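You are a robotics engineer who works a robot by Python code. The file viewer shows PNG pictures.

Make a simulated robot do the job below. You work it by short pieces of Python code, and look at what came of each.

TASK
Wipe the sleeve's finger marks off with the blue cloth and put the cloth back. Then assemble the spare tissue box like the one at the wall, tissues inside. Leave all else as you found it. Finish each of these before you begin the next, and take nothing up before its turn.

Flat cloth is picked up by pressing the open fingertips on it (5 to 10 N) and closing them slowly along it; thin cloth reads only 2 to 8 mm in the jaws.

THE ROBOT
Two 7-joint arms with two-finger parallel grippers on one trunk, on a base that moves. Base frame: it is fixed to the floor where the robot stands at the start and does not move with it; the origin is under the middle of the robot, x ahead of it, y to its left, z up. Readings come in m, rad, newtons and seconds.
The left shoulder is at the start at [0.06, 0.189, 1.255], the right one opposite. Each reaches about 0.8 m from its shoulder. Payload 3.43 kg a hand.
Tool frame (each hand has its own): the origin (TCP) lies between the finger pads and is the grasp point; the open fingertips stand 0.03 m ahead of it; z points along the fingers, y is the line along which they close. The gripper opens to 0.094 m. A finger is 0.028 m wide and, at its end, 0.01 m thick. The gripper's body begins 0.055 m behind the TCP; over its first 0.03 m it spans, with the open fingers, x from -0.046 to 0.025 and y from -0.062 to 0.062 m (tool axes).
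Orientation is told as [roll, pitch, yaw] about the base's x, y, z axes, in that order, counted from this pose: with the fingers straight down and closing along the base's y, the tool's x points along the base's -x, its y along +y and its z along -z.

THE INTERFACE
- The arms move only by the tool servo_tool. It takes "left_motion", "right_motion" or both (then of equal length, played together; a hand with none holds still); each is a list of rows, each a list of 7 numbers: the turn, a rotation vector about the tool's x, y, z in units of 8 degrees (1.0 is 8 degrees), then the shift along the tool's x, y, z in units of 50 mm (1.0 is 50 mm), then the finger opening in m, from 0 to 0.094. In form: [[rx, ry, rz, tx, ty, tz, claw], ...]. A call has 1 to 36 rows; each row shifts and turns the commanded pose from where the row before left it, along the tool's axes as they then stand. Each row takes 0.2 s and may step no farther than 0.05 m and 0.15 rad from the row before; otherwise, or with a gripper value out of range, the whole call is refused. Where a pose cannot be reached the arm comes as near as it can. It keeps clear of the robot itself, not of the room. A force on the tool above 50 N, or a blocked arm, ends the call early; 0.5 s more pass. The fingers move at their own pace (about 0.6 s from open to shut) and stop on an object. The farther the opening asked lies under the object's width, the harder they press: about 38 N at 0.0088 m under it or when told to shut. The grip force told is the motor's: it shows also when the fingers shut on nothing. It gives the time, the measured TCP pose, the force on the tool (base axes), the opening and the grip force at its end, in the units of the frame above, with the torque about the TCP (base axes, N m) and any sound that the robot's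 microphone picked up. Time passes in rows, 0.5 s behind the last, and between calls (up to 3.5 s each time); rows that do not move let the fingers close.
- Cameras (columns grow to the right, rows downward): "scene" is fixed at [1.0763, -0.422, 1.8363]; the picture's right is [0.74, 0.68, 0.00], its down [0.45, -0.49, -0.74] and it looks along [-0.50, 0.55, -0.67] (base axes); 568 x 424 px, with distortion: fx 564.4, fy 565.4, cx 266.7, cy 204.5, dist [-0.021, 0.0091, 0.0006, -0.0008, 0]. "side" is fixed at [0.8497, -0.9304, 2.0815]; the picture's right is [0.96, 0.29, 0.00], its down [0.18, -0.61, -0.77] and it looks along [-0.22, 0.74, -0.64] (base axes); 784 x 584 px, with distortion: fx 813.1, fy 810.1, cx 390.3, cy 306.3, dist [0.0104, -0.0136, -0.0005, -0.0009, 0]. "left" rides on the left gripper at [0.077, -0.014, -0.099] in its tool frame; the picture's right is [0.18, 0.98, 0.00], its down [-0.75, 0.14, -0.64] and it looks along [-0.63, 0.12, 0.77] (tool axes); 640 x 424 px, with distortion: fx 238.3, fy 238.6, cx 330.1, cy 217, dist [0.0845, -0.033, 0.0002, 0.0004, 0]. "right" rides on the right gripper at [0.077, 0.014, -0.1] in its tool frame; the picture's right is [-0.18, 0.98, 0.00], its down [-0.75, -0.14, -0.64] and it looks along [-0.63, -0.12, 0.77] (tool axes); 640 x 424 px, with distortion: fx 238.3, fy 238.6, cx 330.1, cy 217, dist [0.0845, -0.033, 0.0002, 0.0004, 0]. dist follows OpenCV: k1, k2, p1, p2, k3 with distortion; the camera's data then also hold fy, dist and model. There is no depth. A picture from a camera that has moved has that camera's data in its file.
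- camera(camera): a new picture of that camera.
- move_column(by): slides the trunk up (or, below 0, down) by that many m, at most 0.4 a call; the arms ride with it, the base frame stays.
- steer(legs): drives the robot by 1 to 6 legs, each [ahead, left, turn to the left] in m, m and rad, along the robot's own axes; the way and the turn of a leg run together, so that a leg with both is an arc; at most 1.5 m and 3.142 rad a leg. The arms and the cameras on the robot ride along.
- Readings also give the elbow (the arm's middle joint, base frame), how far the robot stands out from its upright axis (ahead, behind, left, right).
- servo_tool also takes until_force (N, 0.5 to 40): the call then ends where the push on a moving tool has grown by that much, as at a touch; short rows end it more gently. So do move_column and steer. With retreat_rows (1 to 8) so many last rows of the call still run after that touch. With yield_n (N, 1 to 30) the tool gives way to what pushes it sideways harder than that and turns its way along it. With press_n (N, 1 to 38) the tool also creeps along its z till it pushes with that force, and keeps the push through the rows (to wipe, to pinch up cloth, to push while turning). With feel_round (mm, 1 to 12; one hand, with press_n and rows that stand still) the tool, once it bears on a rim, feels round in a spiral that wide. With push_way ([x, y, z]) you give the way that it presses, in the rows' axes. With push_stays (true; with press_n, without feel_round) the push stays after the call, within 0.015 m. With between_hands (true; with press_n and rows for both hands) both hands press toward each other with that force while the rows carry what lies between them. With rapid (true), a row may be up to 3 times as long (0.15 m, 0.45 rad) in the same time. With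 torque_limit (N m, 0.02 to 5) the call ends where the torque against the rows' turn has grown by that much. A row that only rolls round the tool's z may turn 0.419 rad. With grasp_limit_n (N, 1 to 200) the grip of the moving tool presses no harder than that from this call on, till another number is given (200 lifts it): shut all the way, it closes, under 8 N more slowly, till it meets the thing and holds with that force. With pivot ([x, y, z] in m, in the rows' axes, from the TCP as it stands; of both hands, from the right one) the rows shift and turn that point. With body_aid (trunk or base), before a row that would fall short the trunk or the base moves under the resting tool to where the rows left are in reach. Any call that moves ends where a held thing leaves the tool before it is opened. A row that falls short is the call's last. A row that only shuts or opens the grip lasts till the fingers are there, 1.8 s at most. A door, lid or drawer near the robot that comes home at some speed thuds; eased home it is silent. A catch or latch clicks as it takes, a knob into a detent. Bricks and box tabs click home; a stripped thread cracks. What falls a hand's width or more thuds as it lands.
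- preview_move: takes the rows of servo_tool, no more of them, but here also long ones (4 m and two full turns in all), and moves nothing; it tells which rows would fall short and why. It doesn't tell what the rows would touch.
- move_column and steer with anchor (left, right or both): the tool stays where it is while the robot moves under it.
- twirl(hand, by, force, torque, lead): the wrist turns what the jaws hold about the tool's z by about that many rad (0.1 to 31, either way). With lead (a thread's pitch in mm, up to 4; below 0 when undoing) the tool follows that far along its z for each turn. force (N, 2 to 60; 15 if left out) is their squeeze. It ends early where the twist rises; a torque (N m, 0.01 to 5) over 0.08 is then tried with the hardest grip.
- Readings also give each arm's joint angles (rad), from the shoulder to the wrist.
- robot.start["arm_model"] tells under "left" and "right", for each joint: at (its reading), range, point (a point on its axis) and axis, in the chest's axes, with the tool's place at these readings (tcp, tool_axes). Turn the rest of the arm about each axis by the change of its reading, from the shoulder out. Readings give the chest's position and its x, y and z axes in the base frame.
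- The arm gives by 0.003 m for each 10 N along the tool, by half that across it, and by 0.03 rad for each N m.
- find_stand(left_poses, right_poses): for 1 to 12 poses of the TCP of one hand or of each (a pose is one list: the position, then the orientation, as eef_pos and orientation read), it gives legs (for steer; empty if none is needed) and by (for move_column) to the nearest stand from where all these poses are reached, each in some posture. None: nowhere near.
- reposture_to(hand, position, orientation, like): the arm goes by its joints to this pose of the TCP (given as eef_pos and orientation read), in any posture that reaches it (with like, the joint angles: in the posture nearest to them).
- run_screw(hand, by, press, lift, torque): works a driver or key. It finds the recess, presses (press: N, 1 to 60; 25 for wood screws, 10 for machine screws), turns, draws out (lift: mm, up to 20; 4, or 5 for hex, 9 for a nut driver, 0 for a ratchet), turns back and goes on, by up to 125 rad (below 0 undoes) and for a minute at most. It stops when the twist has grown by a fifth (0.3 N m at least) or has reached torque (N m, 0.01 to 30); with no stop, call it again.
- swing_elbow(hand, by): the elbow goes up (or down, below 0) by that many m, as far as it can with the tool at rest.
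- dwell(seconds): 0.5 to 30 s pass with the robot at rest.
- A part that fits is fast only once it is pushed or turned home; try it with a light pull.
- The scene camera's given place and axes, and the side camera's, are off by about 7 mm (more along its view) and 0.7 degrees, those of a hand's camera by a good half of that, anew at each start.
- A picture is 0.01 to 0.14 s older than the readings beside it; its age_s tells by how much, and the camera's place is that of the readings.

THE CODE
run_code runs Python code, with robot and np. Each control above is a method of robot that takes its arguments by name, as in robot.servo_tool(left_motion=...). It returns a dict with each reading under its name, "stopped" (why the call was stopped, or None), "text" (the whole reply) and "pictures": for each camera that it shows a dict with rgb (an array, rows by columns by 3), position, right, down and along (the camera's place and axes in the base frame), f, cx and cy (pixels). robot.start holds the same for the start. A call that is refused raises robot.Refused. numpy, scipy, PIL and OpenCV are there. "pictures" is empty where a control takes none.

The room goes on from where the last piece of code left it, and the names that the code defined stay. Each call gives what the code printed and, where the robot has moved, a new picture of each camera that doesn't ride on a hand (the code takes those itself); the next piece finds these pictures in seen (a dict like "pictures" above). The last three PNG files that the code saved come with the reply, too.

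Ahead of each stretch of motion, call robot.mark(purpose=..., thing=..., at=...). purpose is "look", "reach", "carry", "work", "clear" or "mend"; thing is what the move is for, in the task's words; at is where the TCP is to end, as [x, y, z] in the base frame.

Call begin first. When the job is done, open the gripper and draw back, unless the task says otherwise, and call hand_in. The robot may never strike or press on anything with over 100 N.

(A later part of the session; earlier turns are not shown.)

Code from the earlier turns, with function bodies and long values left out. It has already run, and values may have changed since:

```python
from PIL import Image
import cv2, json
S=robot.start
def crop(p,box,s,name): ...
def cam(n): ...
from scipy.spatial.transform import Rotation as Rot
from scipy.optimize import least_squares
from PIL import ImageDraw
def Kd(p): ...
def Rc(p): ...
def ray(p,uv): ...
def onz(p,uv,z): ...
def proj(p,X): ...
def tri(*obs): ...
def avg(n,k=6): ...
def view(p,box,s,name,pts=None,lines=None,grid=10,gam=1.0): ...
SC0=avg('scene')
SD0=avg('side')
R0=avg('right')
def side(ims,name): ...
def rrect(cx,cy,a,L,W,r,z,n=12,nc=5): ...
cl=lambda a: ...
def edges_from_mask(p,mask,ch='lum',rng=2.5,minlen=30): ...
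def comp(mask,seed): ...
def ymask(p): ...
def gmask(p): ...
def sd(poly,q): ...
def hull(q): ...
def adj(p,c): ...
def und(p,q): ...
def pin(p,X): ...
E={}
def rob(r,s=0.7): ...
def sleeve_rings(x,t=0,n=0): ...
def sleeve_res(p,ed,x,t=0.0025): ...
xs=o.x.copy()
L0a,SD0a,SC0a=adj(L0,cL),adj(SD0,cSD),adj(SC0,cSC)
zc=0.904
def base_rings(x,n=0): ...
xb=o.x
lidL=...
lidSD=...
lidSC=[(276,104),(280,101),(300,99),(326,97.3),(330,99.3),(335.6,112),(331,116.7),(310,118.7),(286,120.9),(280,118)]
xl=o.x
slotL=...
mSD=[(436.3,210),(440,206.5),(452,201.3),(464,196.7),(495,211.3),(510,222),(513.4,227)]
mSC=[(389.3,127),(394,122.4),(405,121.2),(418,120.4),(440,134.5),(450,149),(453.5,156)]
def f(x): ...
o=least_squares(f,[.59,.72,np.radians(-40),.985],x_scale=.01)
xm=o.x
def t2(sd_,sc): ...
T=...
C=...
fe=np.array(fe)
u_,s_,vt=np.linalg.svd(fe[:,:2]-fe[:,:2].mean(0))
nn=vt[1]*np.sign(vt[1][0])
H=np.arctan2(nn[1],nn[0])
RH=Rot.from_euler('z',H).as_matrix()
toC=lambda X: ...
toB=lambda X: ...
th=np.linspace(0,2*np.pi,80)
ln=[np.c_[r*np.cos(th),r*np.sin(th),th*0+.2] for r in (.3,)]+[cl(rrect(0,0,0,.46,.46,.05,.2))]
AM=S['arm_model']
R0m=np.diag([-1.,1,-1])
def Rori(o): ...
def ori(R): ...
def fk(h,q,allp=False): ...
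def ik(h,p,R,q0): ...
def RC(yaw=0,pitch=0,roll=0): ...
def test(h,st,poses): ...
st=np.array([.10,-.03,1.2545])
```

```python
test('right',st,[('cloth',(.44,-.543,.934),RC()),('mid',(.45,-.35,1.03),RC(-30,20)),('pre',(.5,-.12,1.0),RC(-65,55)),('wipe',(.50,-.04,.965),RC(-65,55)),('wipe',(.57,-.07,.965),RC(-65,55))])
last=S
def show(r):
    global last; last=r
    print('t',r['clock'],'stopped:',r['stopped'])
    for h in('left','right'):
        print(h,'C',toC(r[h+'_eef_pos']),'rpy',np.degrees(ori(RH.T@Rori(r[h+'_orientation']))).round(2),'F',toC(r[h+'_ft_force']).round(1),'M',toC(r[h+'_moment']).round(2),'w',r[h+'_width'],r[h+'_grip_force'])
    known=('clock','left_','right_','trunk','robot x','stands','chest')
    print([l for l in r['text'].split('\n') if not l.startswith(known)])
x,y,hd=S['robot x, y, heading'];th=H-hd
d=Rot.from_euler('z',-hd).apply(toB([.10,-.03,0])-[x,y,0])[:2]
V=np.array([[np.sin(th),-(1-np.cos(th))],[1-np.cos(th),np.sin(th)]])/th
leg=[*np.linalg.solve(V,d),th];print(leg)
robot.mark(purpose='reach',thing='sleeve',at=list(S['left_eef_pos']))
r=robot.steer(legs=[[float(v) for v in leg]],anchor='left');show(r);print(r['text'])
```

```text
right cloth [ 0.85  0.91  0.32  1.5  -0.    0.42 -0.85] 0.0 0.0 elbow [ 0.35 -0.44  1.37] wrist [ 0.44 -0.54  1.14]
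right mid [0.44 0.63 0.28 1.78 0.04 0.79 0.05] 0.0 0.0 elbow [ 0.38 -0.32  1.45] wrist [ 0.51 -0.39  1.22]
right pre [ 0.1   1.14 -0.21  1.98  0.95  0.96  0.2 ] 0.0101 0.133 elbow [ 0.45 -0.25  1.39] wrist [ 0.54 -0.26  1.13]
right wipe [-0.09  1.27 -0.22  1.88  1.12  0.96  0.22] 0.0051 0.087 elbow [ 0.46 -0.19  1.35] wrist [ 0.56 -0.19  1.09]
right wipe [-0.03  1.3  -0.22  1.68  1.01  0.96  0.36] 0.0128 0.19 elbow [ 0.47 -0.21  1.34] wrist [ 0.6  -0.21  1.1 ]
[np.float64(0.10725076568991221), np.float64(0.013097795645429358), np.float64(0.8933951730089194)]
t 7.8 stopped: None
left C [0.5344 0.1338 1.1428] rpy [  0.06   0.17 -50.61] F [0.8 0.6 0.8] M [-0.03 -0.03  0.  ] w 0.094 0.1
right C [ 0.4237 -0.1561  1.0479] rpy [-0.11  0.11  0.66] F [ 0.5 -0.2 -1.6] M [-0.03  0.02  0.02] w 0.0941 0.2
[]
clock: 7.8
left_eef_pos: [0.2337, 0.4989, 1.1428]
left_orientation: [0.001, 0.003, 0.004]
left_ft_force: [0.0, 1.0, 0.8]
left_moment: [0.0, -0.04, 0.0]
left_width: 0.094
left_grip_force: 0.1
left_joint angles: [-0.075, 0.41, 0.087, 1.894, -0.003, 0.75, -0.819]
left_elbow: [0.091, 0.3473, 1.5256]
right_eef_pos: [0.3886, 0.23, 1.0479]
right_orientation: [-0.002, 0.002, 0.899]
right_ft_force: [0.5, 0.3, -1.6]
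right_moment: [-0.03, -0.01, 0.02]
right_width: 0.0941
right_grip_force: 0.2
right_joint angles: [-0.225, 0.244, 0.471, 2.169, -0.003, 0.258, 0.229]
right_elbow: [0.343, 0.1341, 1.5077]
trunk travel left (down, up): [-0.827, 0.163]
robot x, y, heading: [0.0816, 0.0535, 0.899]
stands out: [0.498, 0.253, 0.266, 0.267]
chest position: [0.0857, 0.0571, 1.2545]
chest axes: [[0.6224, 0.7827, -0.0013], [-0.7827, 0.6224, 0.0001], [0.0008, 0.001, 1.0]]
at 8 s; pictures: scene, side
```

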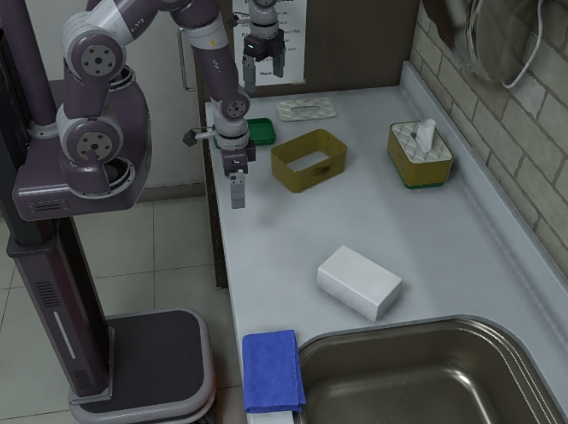

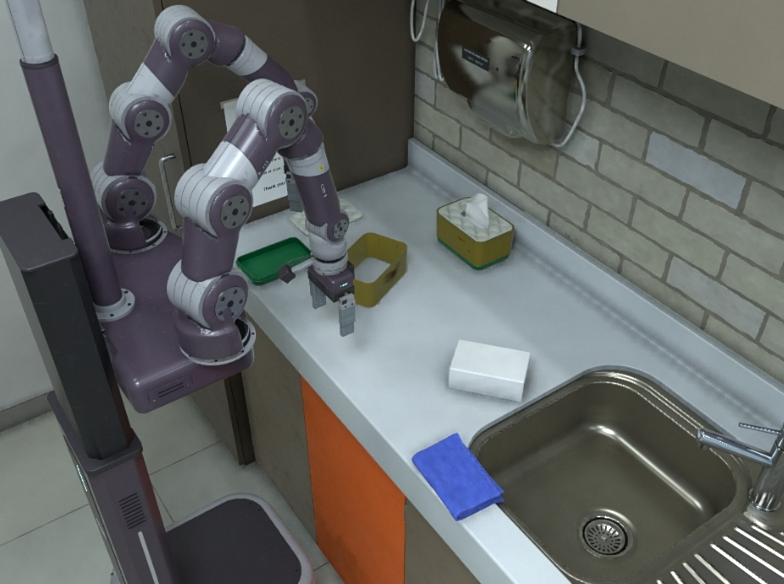

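```python
st=toC(last['chest position']);print(st)
for yw in(-90,-100,-110):
  for pt in (50,60):
    print(yw,pt)
    test('right',st,[('cloth',(.44,-.543,.934),RC()),('mid',(.45,-.35,1.03),RC(-50,20)),('pre',(.54,-.10,1.0),RC(yw,pt)),('wipe',(.53,-.04,.965),RC(yw,pt)),('wipe',(.61,-.05,.965),RC(yw,pt))])
from scipy.spatial.transform import Slerp
def pose(h,r=None):
    r=r or last; return toC(r[h+'_eef_pos']),RH.T@Rori(r[h+'_orientation'])
def torows(p,R,seq):
    rows=[]
    for p2,R2,w in seq:
        rows.append([float(v) for v in (*(Rot.from_matrix(R.T@R2).as_rotvec()/np.radians(8)),*(R.T@(np.array(p2)-p)/.05),w)]);p,R=np.array(p2),R2
    return rows
def ease(N,a=.3):
    t=(np.arange(N)+.5)/N;v=np.minimum(1,np.minimum(t,1-t)/a) if a>0 else t*0+1;v=np.sin(v*np.pi/2);return np.cumsum(v)/v.sum()
def bez(P_,s):
    P_=[np.array(p,float) for p in P_]
    while len(P_)>1:P_=[a+(b-a)*s for a,b in zip(P_,P_[1:])]
    return P_[0]
def sst(s,a,b): t=np.clip((s-a)/(b-a),0,1);return t if (a,b)==(0,1) else .5*t+.5*t*t*(3-2*t)
def path(p0,Ra,ctrl,Rb,N,w0,w1=None,rr=(0,1),wr=(0,.7),a=.3):
    w1=w0 if w1 is None else w1
    ss=np.linspace(0,1,200);B=np.array([bez([p0,*ctrl],s) for s in ss]);L=np.r_[0,np.cumsum(np.linalg.norm(np.diff(B,axis=0),axis=1))]+ss*1e-9;L/=L[-1]
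    sl=Slerp([0,1],Rot.from_matrix([Ra,Rb]))
    return [(bez([p0,*ctrl],np.interp(s,L,ss)),sl(min(1,sst(s,*rr))).as_matrix(),w0+(w1-w0)*sst(s,*wr)) for s in ease(N,a)]
L1=avg('left',3);R1=avg('right',3);rL1=last
view(R1,(0,0,640,424),2,'a.png',gam=.7,grid=40)
```

```text
[ 0.0984 -0.0304  1.2545]
-90 50
right cloth [ 0.85  0.91  0.31  1.49 -0.    0.42 -0.85] 0.0 0.0 elbow [ 0.35 -0.44  1.37] wrist [ 0.44 -0.54  1.14]
right mid [0.5  0.63 0.27 1.81 0.18 0.77 0.22] 0.0 0.0 elbow [ 0.37 -0.34  1.45] wrist [ 0.5  -0.4   1.22]
right pre [0.1  0.84 0.38 1.65 1.26 0.93 0.34] 0.0 0.0 elbow [ 0.43 -0.25  1.38] wrist [ 0.54 -0.26  1.13]
right wipe [-0.06  0.9   0.44  1.61  1.47  0.88  0.25] 0.0 0.0 elbow [ 0.44 -0.2   1.36] wrist [ 0.53 -0.2   1.1 ]
right wipe [-0.03  1.1   0.26  1.33  1.24  0.94  0.57] 0.0 0.0 elbow [ 0.46 -0.21  1.33] wrist [ 0.61 -0.21  1.1 ]
-90 60
right cloth [ 0.85  0.91  0.31  1.49 -0.    0.42 -0.85] 0.0 0.0 elbow [ 0.35 -0.44  1.37] wrist [ 0.44 -0.54  1.14]
right mid [0.5  0.63 0.27 1.81 0.18 0.77 0.22] 0.0 0.0 elbow [ 0.37 -0.34  1.45] wrist [ 0.5  -0.4   1.22]
right pre [ 0.11  1.17 -0.21  2.02  1.38  0.96  0.18] 0.0036 0.114 elbow [ 0.45 -0.25  1.38] wrist [ 0.53 -0.26  1.12]
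right wipe [-0.04  1.28 -0.21  1.97  1.55  0.96  0.12] 0.001 0.086 elbow [ 0.46 -0.21  1.35] wrist [ 0.53 -0.21  1.08]
right wipe [-0.02  1.35 -0.22  1.66  1.4   0.96  0.4 ] 0.0041 0.116 elbow [ 0.47 -0.22  1.33] wrist [ 0.6  -0.21  1.08]
-100 50
right cloth [ 0.85  0.91  0.31  1.49 -0.    0.42 -0.85] 0.0 0.0 elbow [ 0.35 -0.44  1.37] wrist [ 0.44 -0.54  1.14]
right mid [0.5  0.63 0.27 1.81 0.18 0.77 0.22] 0.0 0.0 elbow [ 0.37 -0.34  1.45] wrist [ 0.5  -0.4   1.22]
right pre [0.1  0.75 0.48 1.71 1.48 0.87 0.26] 0.0 0.0 elbow [ 0.43 -0.25  1.39] wrist [ 0.51 -0.25  1.13]
right wipe [-0.07  0.82  0.55  1.65  1.71  0.85  0.16] 0.0 0.0 elbow [ 0.43 -0.2   1.36] wrist [ 0.5  -0.19  1.1 ]
right wipe [-0.04  1.01  0.36  1.41  1.47  0.85  0.48] 0.0 0.0 elbow [ 0.45 -0.21  1.34] wrist [ 0.58 -0.2   1.1 ]
-100 60
right cloth [ 0.85  0.91  0.31  1.49 -0.    0.42 -0.85] 0.0 0.0 elbow [ 0.35 -0.44  1.37] wrist [ 0.44 -0.54  1.14]
right mid [0.5  0.63 0.27 1.81 0.18 0.77 0.22] 0.0 0.0 elbow [ 0.37 -0.34  1.45] wrist [ 0.5  -0.4   1.22]
right pre [ 0.13  1.14 -0.17  2.08  1.57  0.96  0.11] 0.0009 0.084 elbow [ 0.45 -0.26  1.38] wrist [ 0.51 -0.26  1.12]
right wipe [-0.04  0.47  1.39  0.94  1.57  0.96  0.4 ] 0.0017 0.049 elbow [ 0.37 -0.21  1.32] wrist [ 0.5  -0.21  1.08]
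right wipe [-0.01  1.1   0.27  1.46  1.57  0.96  0.36] 0.0015 0.058 elbow [ 0.46 -0.22  1.32] wrist [ 0.58 -0.22  1.08]
-110 50
right cloth [ 0.85  0.91  0.31  1.49 -0.    0.42 -0.85] 0.0 0.0 elbow [ 0.35 -0.44  1.37] wrist [ 0.44 -0.54  1.14]
right mid [0.5  0.63 0.27 1.81 0.18 0.77 0.22] 0.0 0.0 elbow [ 0.37 -0.34  1.45] wrist [ 0.5  -0.4   1.22]
right pre [0.08 0.66 0.6  1.75 1.72 0.84 0.17] 0.0 0.0 elbow [ 0.42 -0.24  1.4 ] wrist [ 0.49 -0.25  1.13]
right wipe [-0.1   0.74  0.67  1.67  1.97  0.85  0.08] 0.0 0.0 elbow [ 0.42 -0.19  1.36] wrist [ 0.48 -0.19  1.1 ]
right wipe [-0.06  0.92  0.47  1.46  1.72  0.79  0.38] 0.0 0.0 elbow [ 0.45 -0.2   1.35] wrist [ 0.56 -0.2   1.1 ]
-110 60
right cloth [ 0.85  0.91  0.31  1.49 -0.    0.42 -0.85] 0.0 0.0 elbow [ 0.35 -0.44  1.37] wrist [ 0.44 -0.54  1.14]
right mid [0.5  0.63 0.27 1.81 0.18 0.77 0.22] 0.0 0.0 elbow [ 0.37 -0.34  1.45] wrist [ 0.5  -0.4   1.22]
right pre [0.12 0.26 1.46 1.05 1.57 0.96 0.43] 0.0017 0.044 elbow [ 0.35 -0.24  1.35] wrist [ 0.48 -0.26  1.11]
right wipe [-0.04  0.4   1.52  0.93  1.78  0.96  0.34] 0.0 0.0 elbow [ 0.36 -0.21  1.32] wrist [ 0.47 -0.21  1.07]
right wipe [-0.01  0.68  1.24  0.75  1.62  0.95  0.56] 0.0 0.0 elbow [ 0.39 -0.22  1.29] wrist [ 0.55 -0.22  1.07]
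at 8 s; pictures: a.png
```

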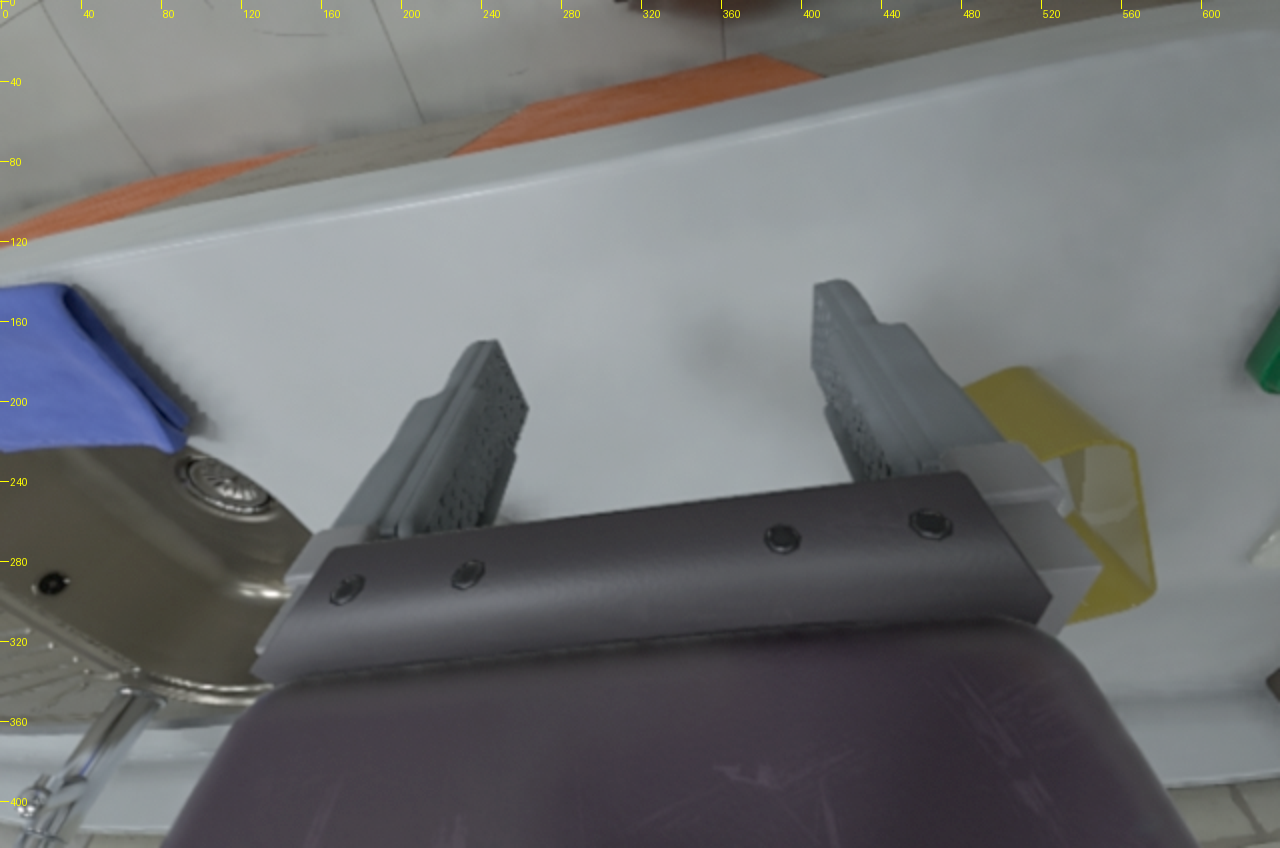

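```python
def mark(pu,th,p): robot.mark(purpose=pu,thing=th,at=[float(v) for v in toB(p)])
def go(l=None,r=None,pv=False,**kw):
    a={}
    if l is not None:a['left_motion']=torows(*pose('left'),l)
    if r is not None:a['right_motion']=torows(*pose('right'),r)
    for k,v in a.items():
        v=np.array(v);print(k,len(v),'max step',round(np.linalg.norm(v[:,3:6],axis=1).max()*.05,4),round(np.linalg.norm(v[:,:3],axis=1).max()*np.radians(8),3))
    if pv: print(robot.preview_move(**a)['text']);return
    res=robot.servo_tool(**a,**kw);show(res);return res
pl,Rl=pose('left');pr,Rr=pose('right')
l=path(pl,Rl,[(.6073,.0843,1.11),(.6073,.0843,1.04)],RC(25.8),14,.094,.04)
rr=path(pr,Rr,[(.435,-.50,1.05),(.438,-.543,1.04),(.438,-.543,.985)],RC(-3),14,.094,.074)
go(l,rr,pv=True)
mark('reach','blue cloth',(.438,-.543,.985))
r=go(l,rr)
L2=avg('left',3);R2=avg('right',3);rL2=last
view(R2,(0,0,640,424),2,'a.png',gam=.7,grid=40,pts=[c[0] for c in C]+[toB((.438,-.543,.915))])
view(L2,(0,0,640,424),2,'b.png',gam=.7,grid=40,lines=[cl(g) for g in sleeve_rings(xs[:9],0,8)])
```

```text
left_motion 14 max step 0.0132 0.121
right_motion 14 max step 0.0379 0.006
every row is in reach
left_motion 14 max step 0.0132 0.121
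right_motion 14 max step 0.0379 0.006
t 11.8 stopped: None
left C [0.6053 0.0848 1.0419] rpy [ 0.23 -0.06 25.99] F [-0.3 -1.4 -0.5] M [ 0.01 -0.02  0.  ] w 0.0411 0.1
right C [ 0.4383 -0.5432  0.9853] rpy [-0.   -0.11 -2.77] F [ 0.2 -0.4 -0.2] M [ 0.01 -0.03 -0.01] w 0.0729 0.0
["left joints allow a turn about the tool's z of: [3.491, -2.269]", "right joints allow a turn about the tool's z of: [3.665, -2.094]"]
at 12 s; pictures: scene, side, a.png, b.png
```

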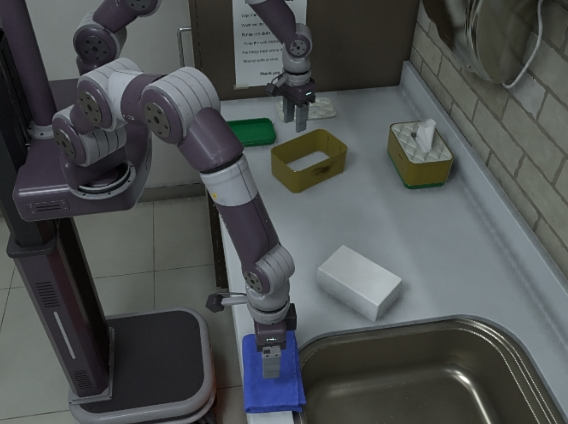

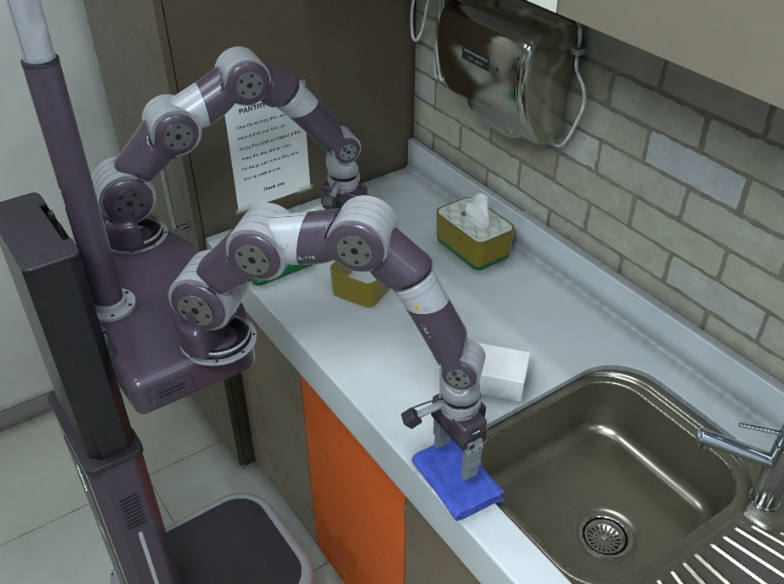

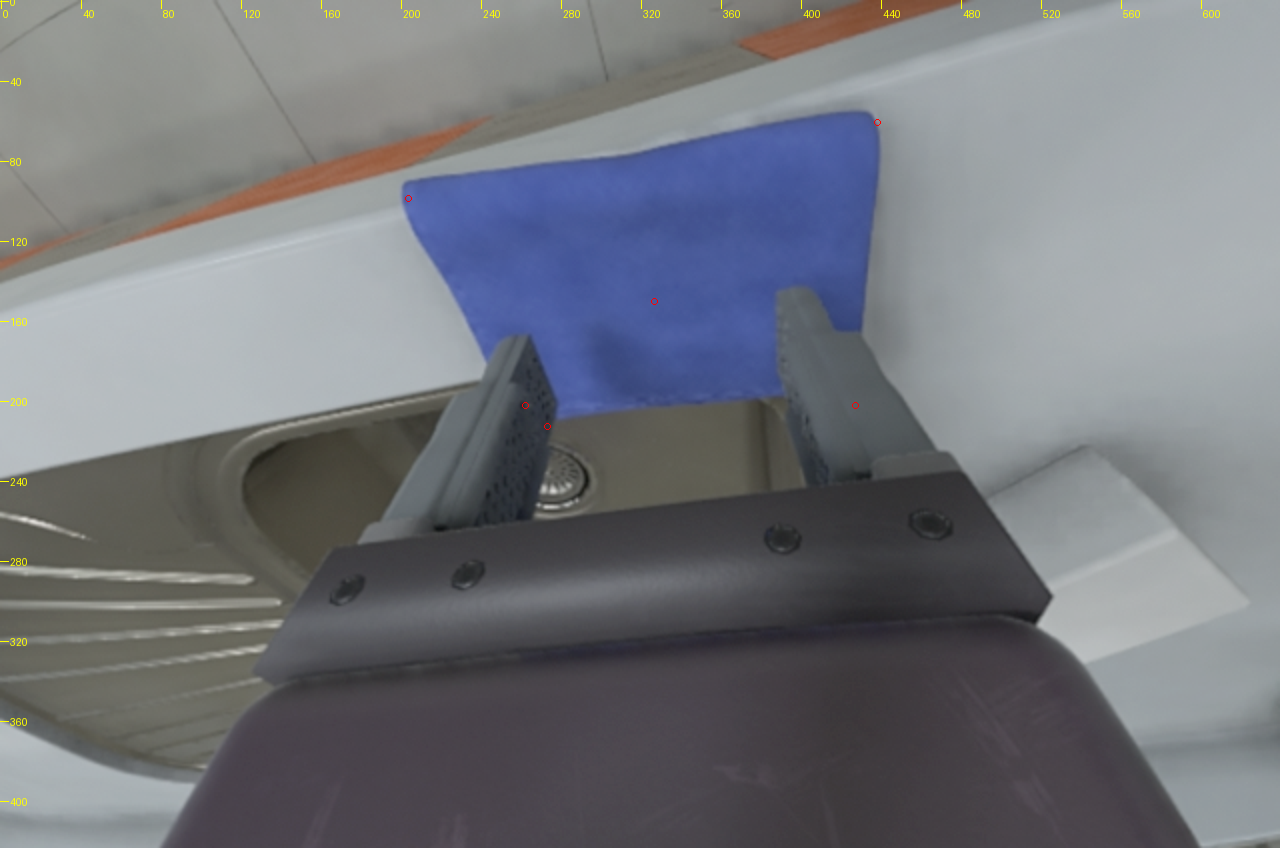

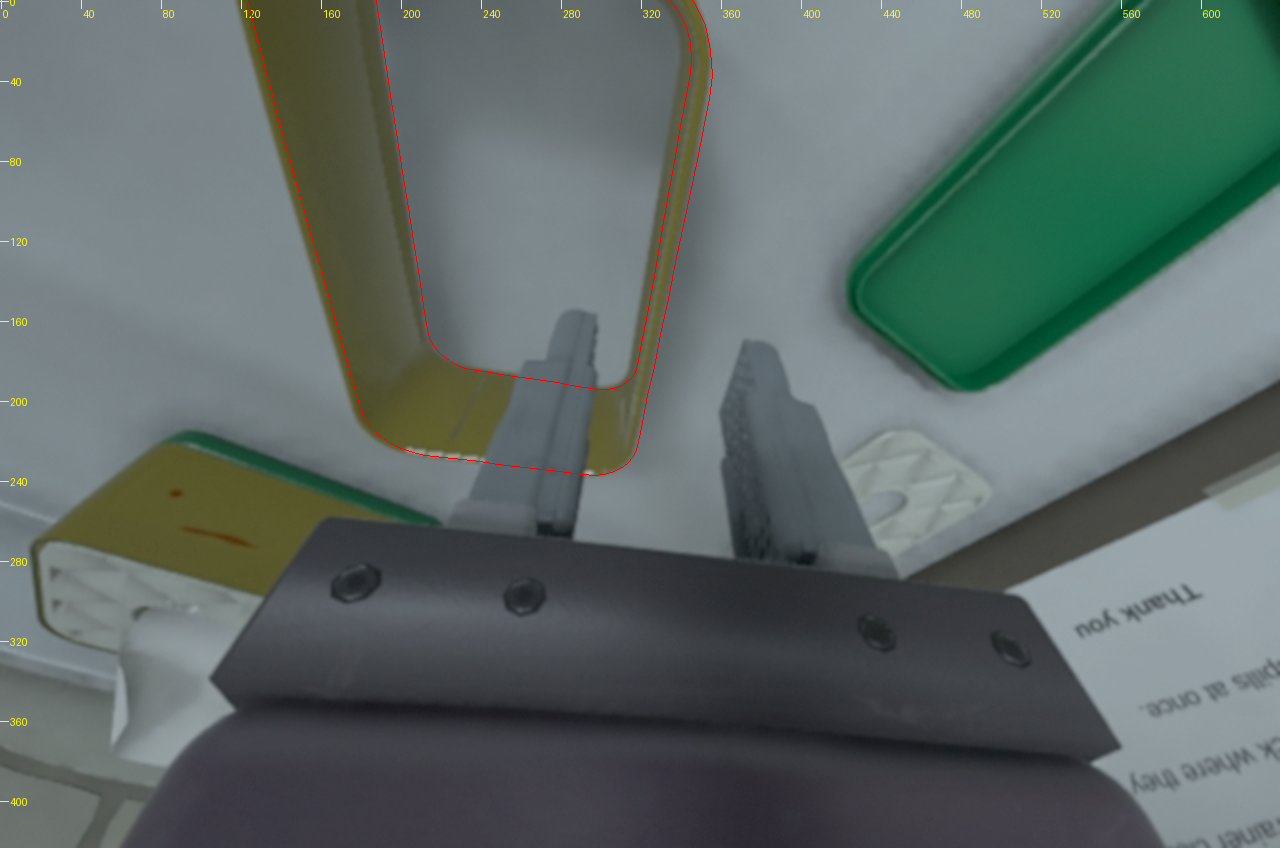

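```python
mark('reach','blue cloth',(.437,-.543,.937))
pr,Rr=pose('right')
zs=list(np.linspace(pr[2],.948,9)[1:])+list(np.arange(.946,.925,-.002))
r=go(r=[(np.array([.437,-.543,z]),RC(-3),.074) for z in zs],until_force=4)
R3=cam('right');view(R3,(120,0,520,300),3,'a.png',gam=.7,grid=40)
```

```text
right_motion 19 max step 0.0049 0.004
t 15.2 stopped: stopped in row 15 (right hand): the force on the tool changed by as much as was asked; the commanded pose now lies on the row's line, as far along as the tool got
left C [0.6055 0.0847 1.0418] rpy [ 0.23 -0.06 25.99] F [ 0.   0.3 -0.2] M [-0.01  0.   -0.02] w 0.0411 0.0
right C [ 0.436  -0.5435  0.9403] rpy [ 0.11 -0.06 -3.35] F [0.  0.  2.9] M [-0.01  0.01  0.  ] w 0.0728 0.0
["right joints allow a turn about the tool's z of: [3.665, -2.094]", "stopped in row 15 (right hand): the force on the tool changed by as much as was asked; the commanded pose now lies on the row's line, as far along as the tool got"]
at 15 s; pictures: scene, side, a.png
```

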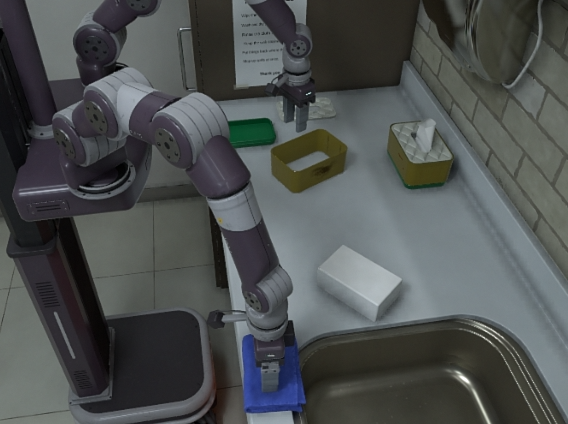

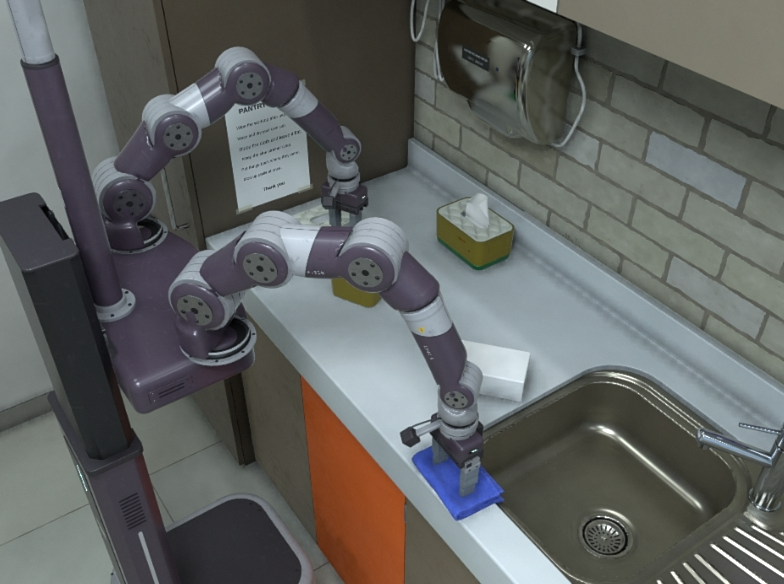

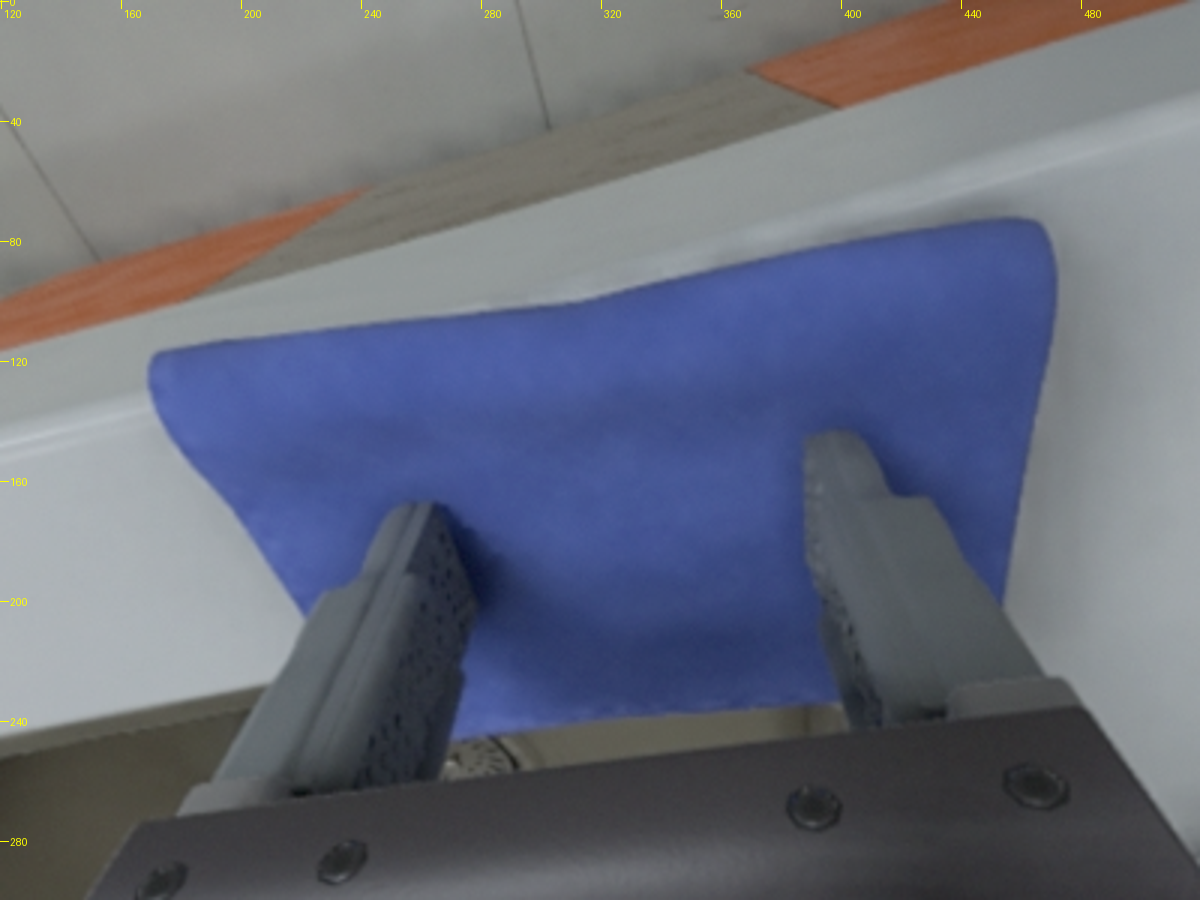

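```python
ws=[.074]*3+list(np.linspace(.074,0,15)[1:])+[0]*2
r=robot.servo_tool(right_motion=[[0]*6+[float(w)] for w in ws],press_n=7);show(r)
R3=cam('right');view(R3,(120,0,520,300),3,'a.png',gam=.7,grid=40)
side([view(cam('side'),(395,400,530,535),5,'c.png'),view(cam('scene'),(220,310,330,424),6,'c.png',gam=0.8)],'c.png')
```

```text
t 24.9 stopped: None
left C [0.6054 0.0848 1.042 ] rpy [ 0.23 -0.06 25.99] F [0.2 0.4 0.7] M [0.   0.01 0.02] w 0.0411 0.0
right C [ 0.4365 -0.543   0.9395] rpy [-0.11 -0.17 -3.  ] F [ 0.4 -1.6  7.7] M [-0.   -0.03  0.01] w 0.0145 35.5
["right joints allow a turn about the tool's z of: [3.665, -2.094]"]
at 25 s; pictures: scene, side, a.png, c.png
```

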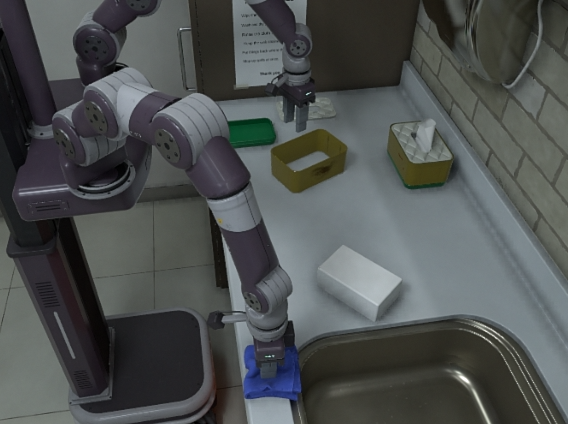

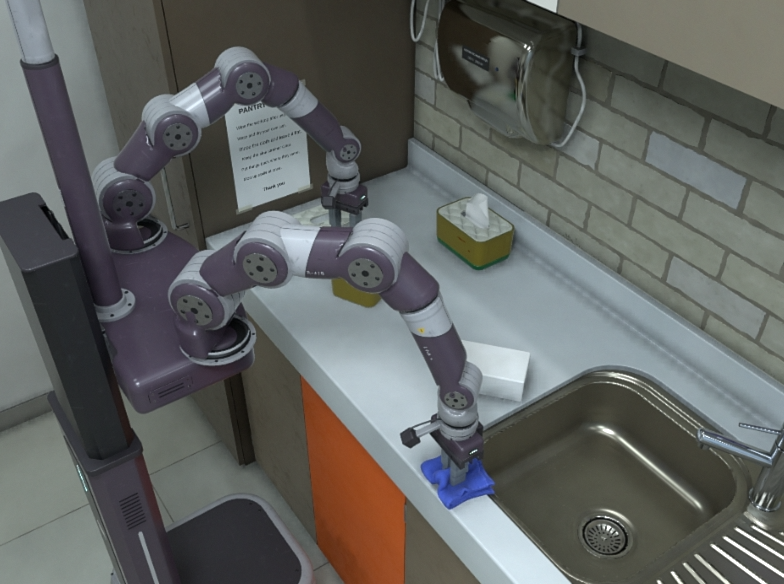

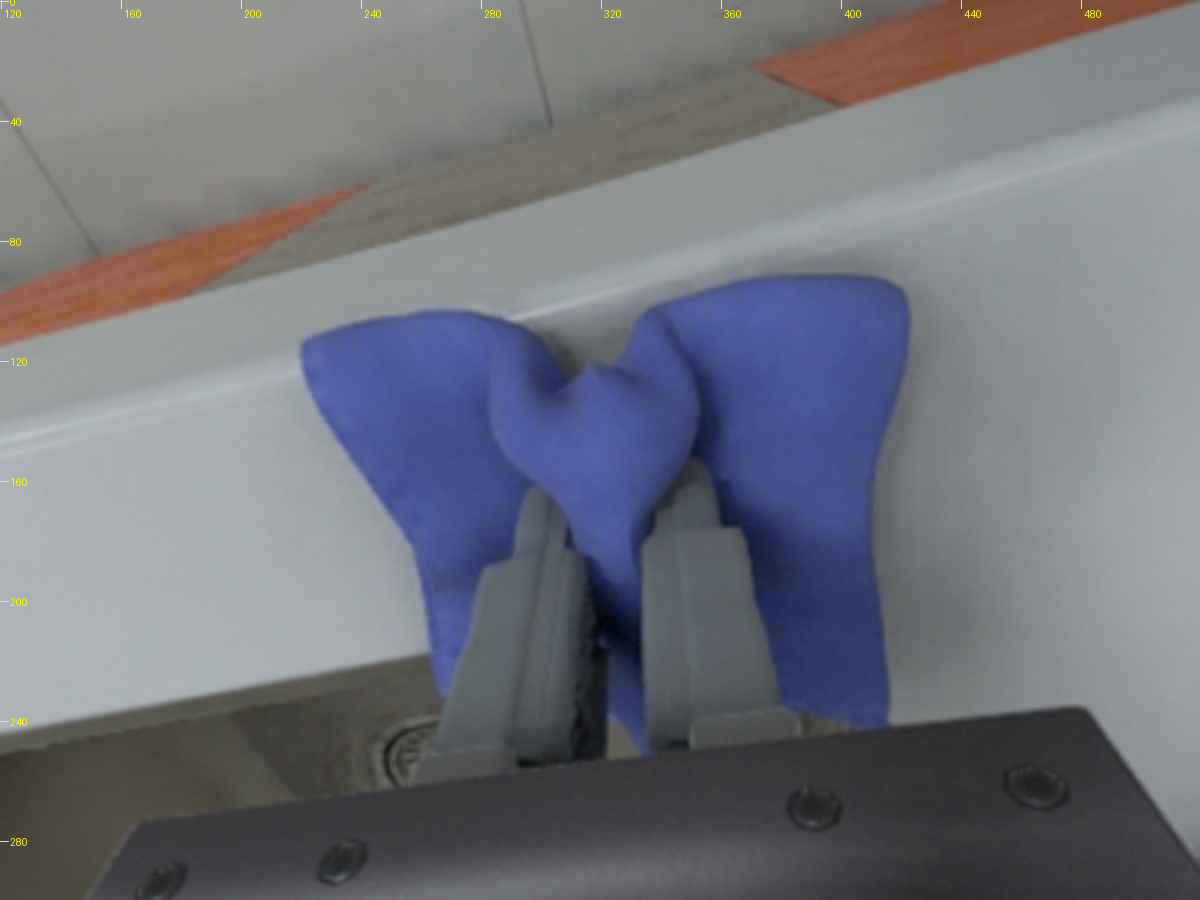

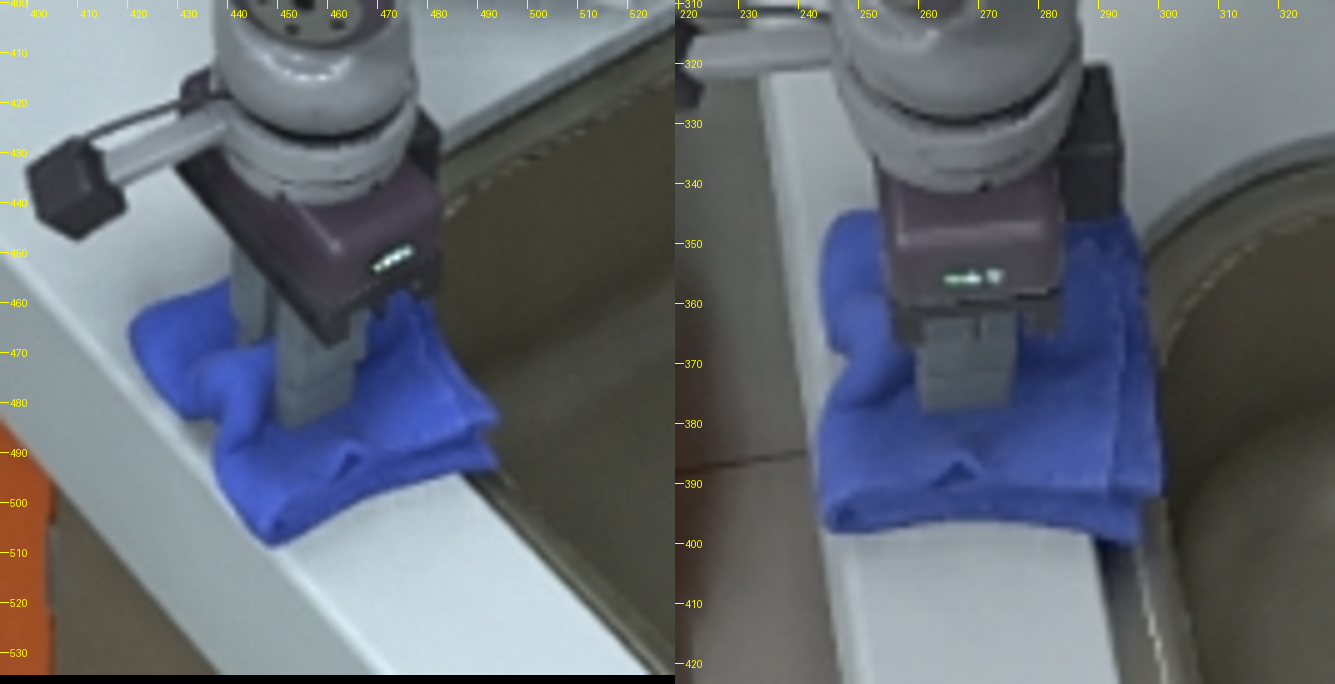

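```python
cloth_pose=pose('right')
for yw,tilt,W in [(0,42,(.54,-.03,1.04)),(-5,42,(.54,-.03,1.04)),(0,45,(.54,-.02,1.04))]:
    Rs=Rot.from_euler('xyz',[-tilt-1.8,0,yw],degrees=True).as_matrix();W=np.array(W)
    Rt=RC(-90+yw,90-tilt);print(yw,tilt,Rt[:,2])
    test('left',st,[('a',(.606,.085,.98),RC(25.8)),('m',(.58,.085,1.0),RC(10,0,-20)),('hold',W+Rs@[0,.117,.031],RC(yw,0,-tilt-3.6))])
    test('right',st,[('cloth',(.44,-.543,.934),RC()),('mid',(.45,-.35,1.07),RC(-50,20)),('pre',W-Rt[:,2]*.09,Rt),('w',W-Rt[:,2]*.037+[.04,0,0],Rt),('w',W-Rt[:,2]*.037-[.04,0,0],Rt)])
# mark extent on wall
sc_=toC([*xs[:2],zc]);a_=xs[2]-H;Rs0=Rot.from_euler('z',a_).as_matrix()
def wallimg(p,c,Rs,s=6000,sg=-1):
    X,Z=np.meshgrid(np.arange(-.085,.085,1/s),np.arange(.075,-.005,-1/s));Y=sg*(.0575+.0022*Z/.0705)
    q=proj(p,toB(np.stack([X,Y,Z],-1).reshape(-1,3)@Rs.T+c)).reshape(*X.shape,2).astype(np.float32)
    a=cv2.remap(p['rgb'],q[...,0],q[...,1],cv2.INTER_CUBIC);im=Image.fromarray(np.clip(a*2.,0,255).astype(np.uint8));d=ImageDraw.Draw(im)
    for x in range(-80,81,20):d.text(((x/1000+.085)*s,0),'|%d'%x,fill='red')
    for z in range(0,71,10):d.text((0,(.075-z/1000)*s-5),'-%d'%z,fill='red')
    return im
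side([wallimg(SC0a,sc_,Rs0,4000),wallimg(SD0a,sc_,Rs0,4000)],'a.png')
```

```text
0 42 [-0.      0.7431 -0.6691]
left a [-0.16  0.87  0.25  1.45  0.    0.57  0.61] 0.0 0.0 elbow [0.43 0.11 1.39] wrist [0.61 0.09 1.19]
left m [-0.01  0.6   0.59  1.45  0.7   0.55 -0.43] 0.0 0.0 elbow [0.41 0.16 1.41] wrist [0.57 0.15 1.19]
left hold [ 0.17  0.67  0.78  1.34  1.1   0.91 -1.11] 0.0 0.0 elbow [0.41 0.2  1.37] wrist [0.54 0.22 1.12]
right cloth [ 0.85  0.91  0.31  1.49 -0.    0.42 -0.85] 0.0 0.0 elbow [ 0.35 -0.44  1.37] wrist [ 0.44 -0.54  1.14]
right mid [0.5  0.54 0.24 1.83 0.16 0.86 0.25] 0.0 0.0 elbow [ 0.35 -0.32  1.48] wrist [ 0.5  -0.4   1.26]
right pre [0.07 0.59 0.28 1.81 1.13 0.96 0.58] 0.0 0.0 elbow [ 0.39 -0.24  1.46] wrist [ 0.54 -0.25  1.24]
right w [-0.03  0.77  0.25  1.63  1.18  0.93  0.64] 0.0 0.0 elbow [ 0.42 -0.21  1.42] wrist [ 0.58 -0.21  1.2 ]
right w [-0.03  0.56  0.4   1.9   1.35  0.86  0.37] 0.0 0.0 elbow [ 0.39 -0.21  1.45] wrist [ 0.5  -0.21  1.2 ]
-5 42 [ 0.0648  0.7403 -0.6691]
left a [-0.16  0.87  0.25  1.45  0.    0.57  0.61] 0.0 0.0 elbow [0.43 0.11 1.39] wrist [0.61 0.09 1.19]
left m [-0.01  0.6   0.59  1.45  0.7   0.55 -0.43] 0.0 0.0 elbow [0.41 0.16 1.41] wrist [0.57 0.15 1.19]
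left hold [ 0.16  0.76  0.67  1.31  1.01  0.96 -1.08] 0.0 0.0 elbow [0.42 0.2  1.36] wrist [0.56 0.22 1.12]
right cloth [ 0.85  0.91  0.31  1.49 -0.    0.42 -0.85] 0.0 0.0 elbow [ 0.35 -0.44  1.37] wrist [ 0.44 -0.54  1.14]
right mid [0.5  0.54 0.24 1.83 0.16 0.86 0.25] 0.0 0.0 elbow [ 0.35 -0.32  1.48] wrist [ 0.5  -0.4   1.26]
right pre [0.08 0.53 0.32 1.87 1.23 0.91 0.54] 0.0 0.0 elbow [ 0.38 -0.24  1.47] wrist [ 0.52 -0.25  1.24]
right w [-0.03  0.72  0.29  1.68  1.28  0.88  0.6 ] 0.0 0.0 elbow [ 0.41 -0.21  1.43] wrist [ 0.56 -0.21  1.2 ]
right w [-0.03  0.51  0.45  1.94  1.47  0.83  0.33] 0.0 0.0 elbow [ 0.38 -0.21  1.46] wrist [ 0.48 -0.21  1.2 ]
0 45 [-0.      0.7071 -0.7071]
left a [-0.16  0.87  0.25  1.45  0.    0.57  0.61] 0.0 0.0 elbow [0.43 0.11 1.39] wrist [0.61 0.09 1.19]
left m [-0.01  0.6   0.59  1.45  0.7   0.55 -0.43] 0.0 0.0 elbow [0.41 0.16 1.41] wrist [0.57 0.15 1.19]
left hold [ 0.2   0.74  0.72  1.35  1.11  0.96 -1.17] 0.0 0.0 elbow [0.42 0.21 1.36] wrist [0.54 0.24 1.11]
right cloth [ 0.85  0.91  0.31  1.49 -0.    0.42 -0.85] 0.0 0.0 elbow [ 0.35 -0.44  1.37] wrist [ 0.44 -0.54  1.14]
right mid [0.5  0.54 0.24 1.83 0.16 0.86 0.25] 0.0 0.0 elbow [ 0.35 -0.32  1.48] wrist [ 0.5  -0.4   1.26]
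right pre [0.02 0.56 0.27 1.82 1.11 0.91 0.64] 0.0 0.0 elbow [ 0.38 -0.23  1.47] wrist [ 0.54 -0.23  1.25]
right w [-0.07  0.75  0.24  1.63  1.16  0.88  0.7 ] 0.0 0.0 elbow [ 0.42 -0.2   1.43] wrist [ 0.58 -0.19  1.21]
right w [-0.09  0.53  0.4   1.9   1.35  0.81  0.43] 0.0 0.0 elbow [ 0.39 -0.2   1.46] wrist [ 0.5  -0.19  1.21]
at 25 s; pictures: a.png
```

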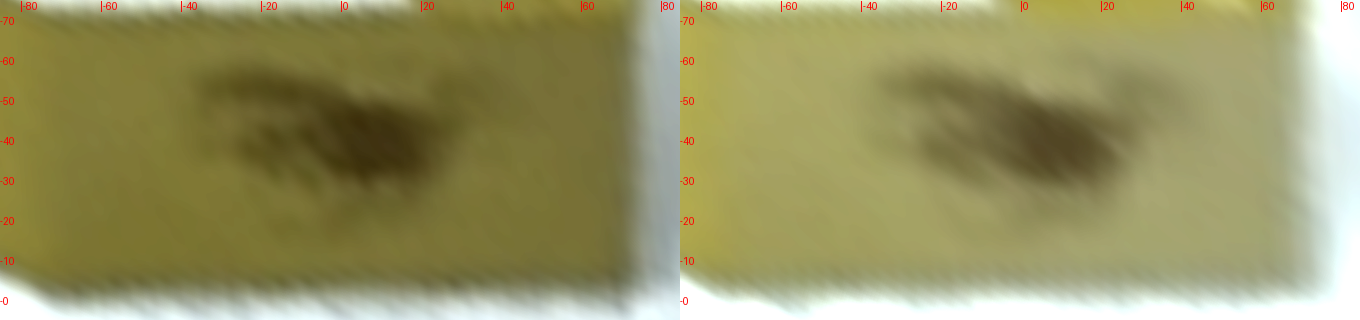

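```python
pl,Rl=pose('left');pr,Rr=pose('right')
gL=np.array([.6076,.0835,.978]);RgL=RC(25.8,0,-1.8)
l=path(pl,Rl,[gL],RgL,9,.04,.024);l+=[(gL,RgL,w) for w in(.016,.008,0,0,0)]
rr=path(pr,Rr,[(.437,-.543,1.05),(.44,-.50,1.08),(.46,-.38,1.09)],RC(-45,18),14,0,rr=(.2,1))
go(l,rr,pv=True)
mark('reach','sleeve',gL)
r=go(l,rr)
L3=avg('left',3);rL3=last;R3=cam('right')
side([view(R3,(120,0,520,300),2,'a.png',gam=.7,grid=40),view(L3,(0,0,640,424),1.5,'b.png',gam=.7,grid=40,lines=[cl(g) for g in sleeve_rings(xs[:9],0,8)])],'a.png')
```

```text
left_motion 14 max step 0.009 0.005
right_motion 14 max step 0.0235 0.112
every row is in reach
left_motion 14 max step 0.009 0.005
right_motion 14 max step 0.0235 0.112
t 28.2 stopped: None
left C [0.6099 0.0846 0.9789] rpy [-1.89  0.   25.93] F [ 0.6  0.4 -0.3] M [-0.02 -0.07  0.  ] w 0.0023 38.0
right C [ 0.459  -0.3805  1.0875] rpy [  0.23  18.33 -44.66] F [ 0.2  0.3 -0.9] M [ 0.06 -0.06  0.21] w 0.0138 33.2
["left joints allow a turn about the tool's z of: [3.491, -2.443]", "right joints allow a turn about the tool's z of: [2.793, -3.142]"]
at 29 s; pictures: scene, side, b.png, a.png
```

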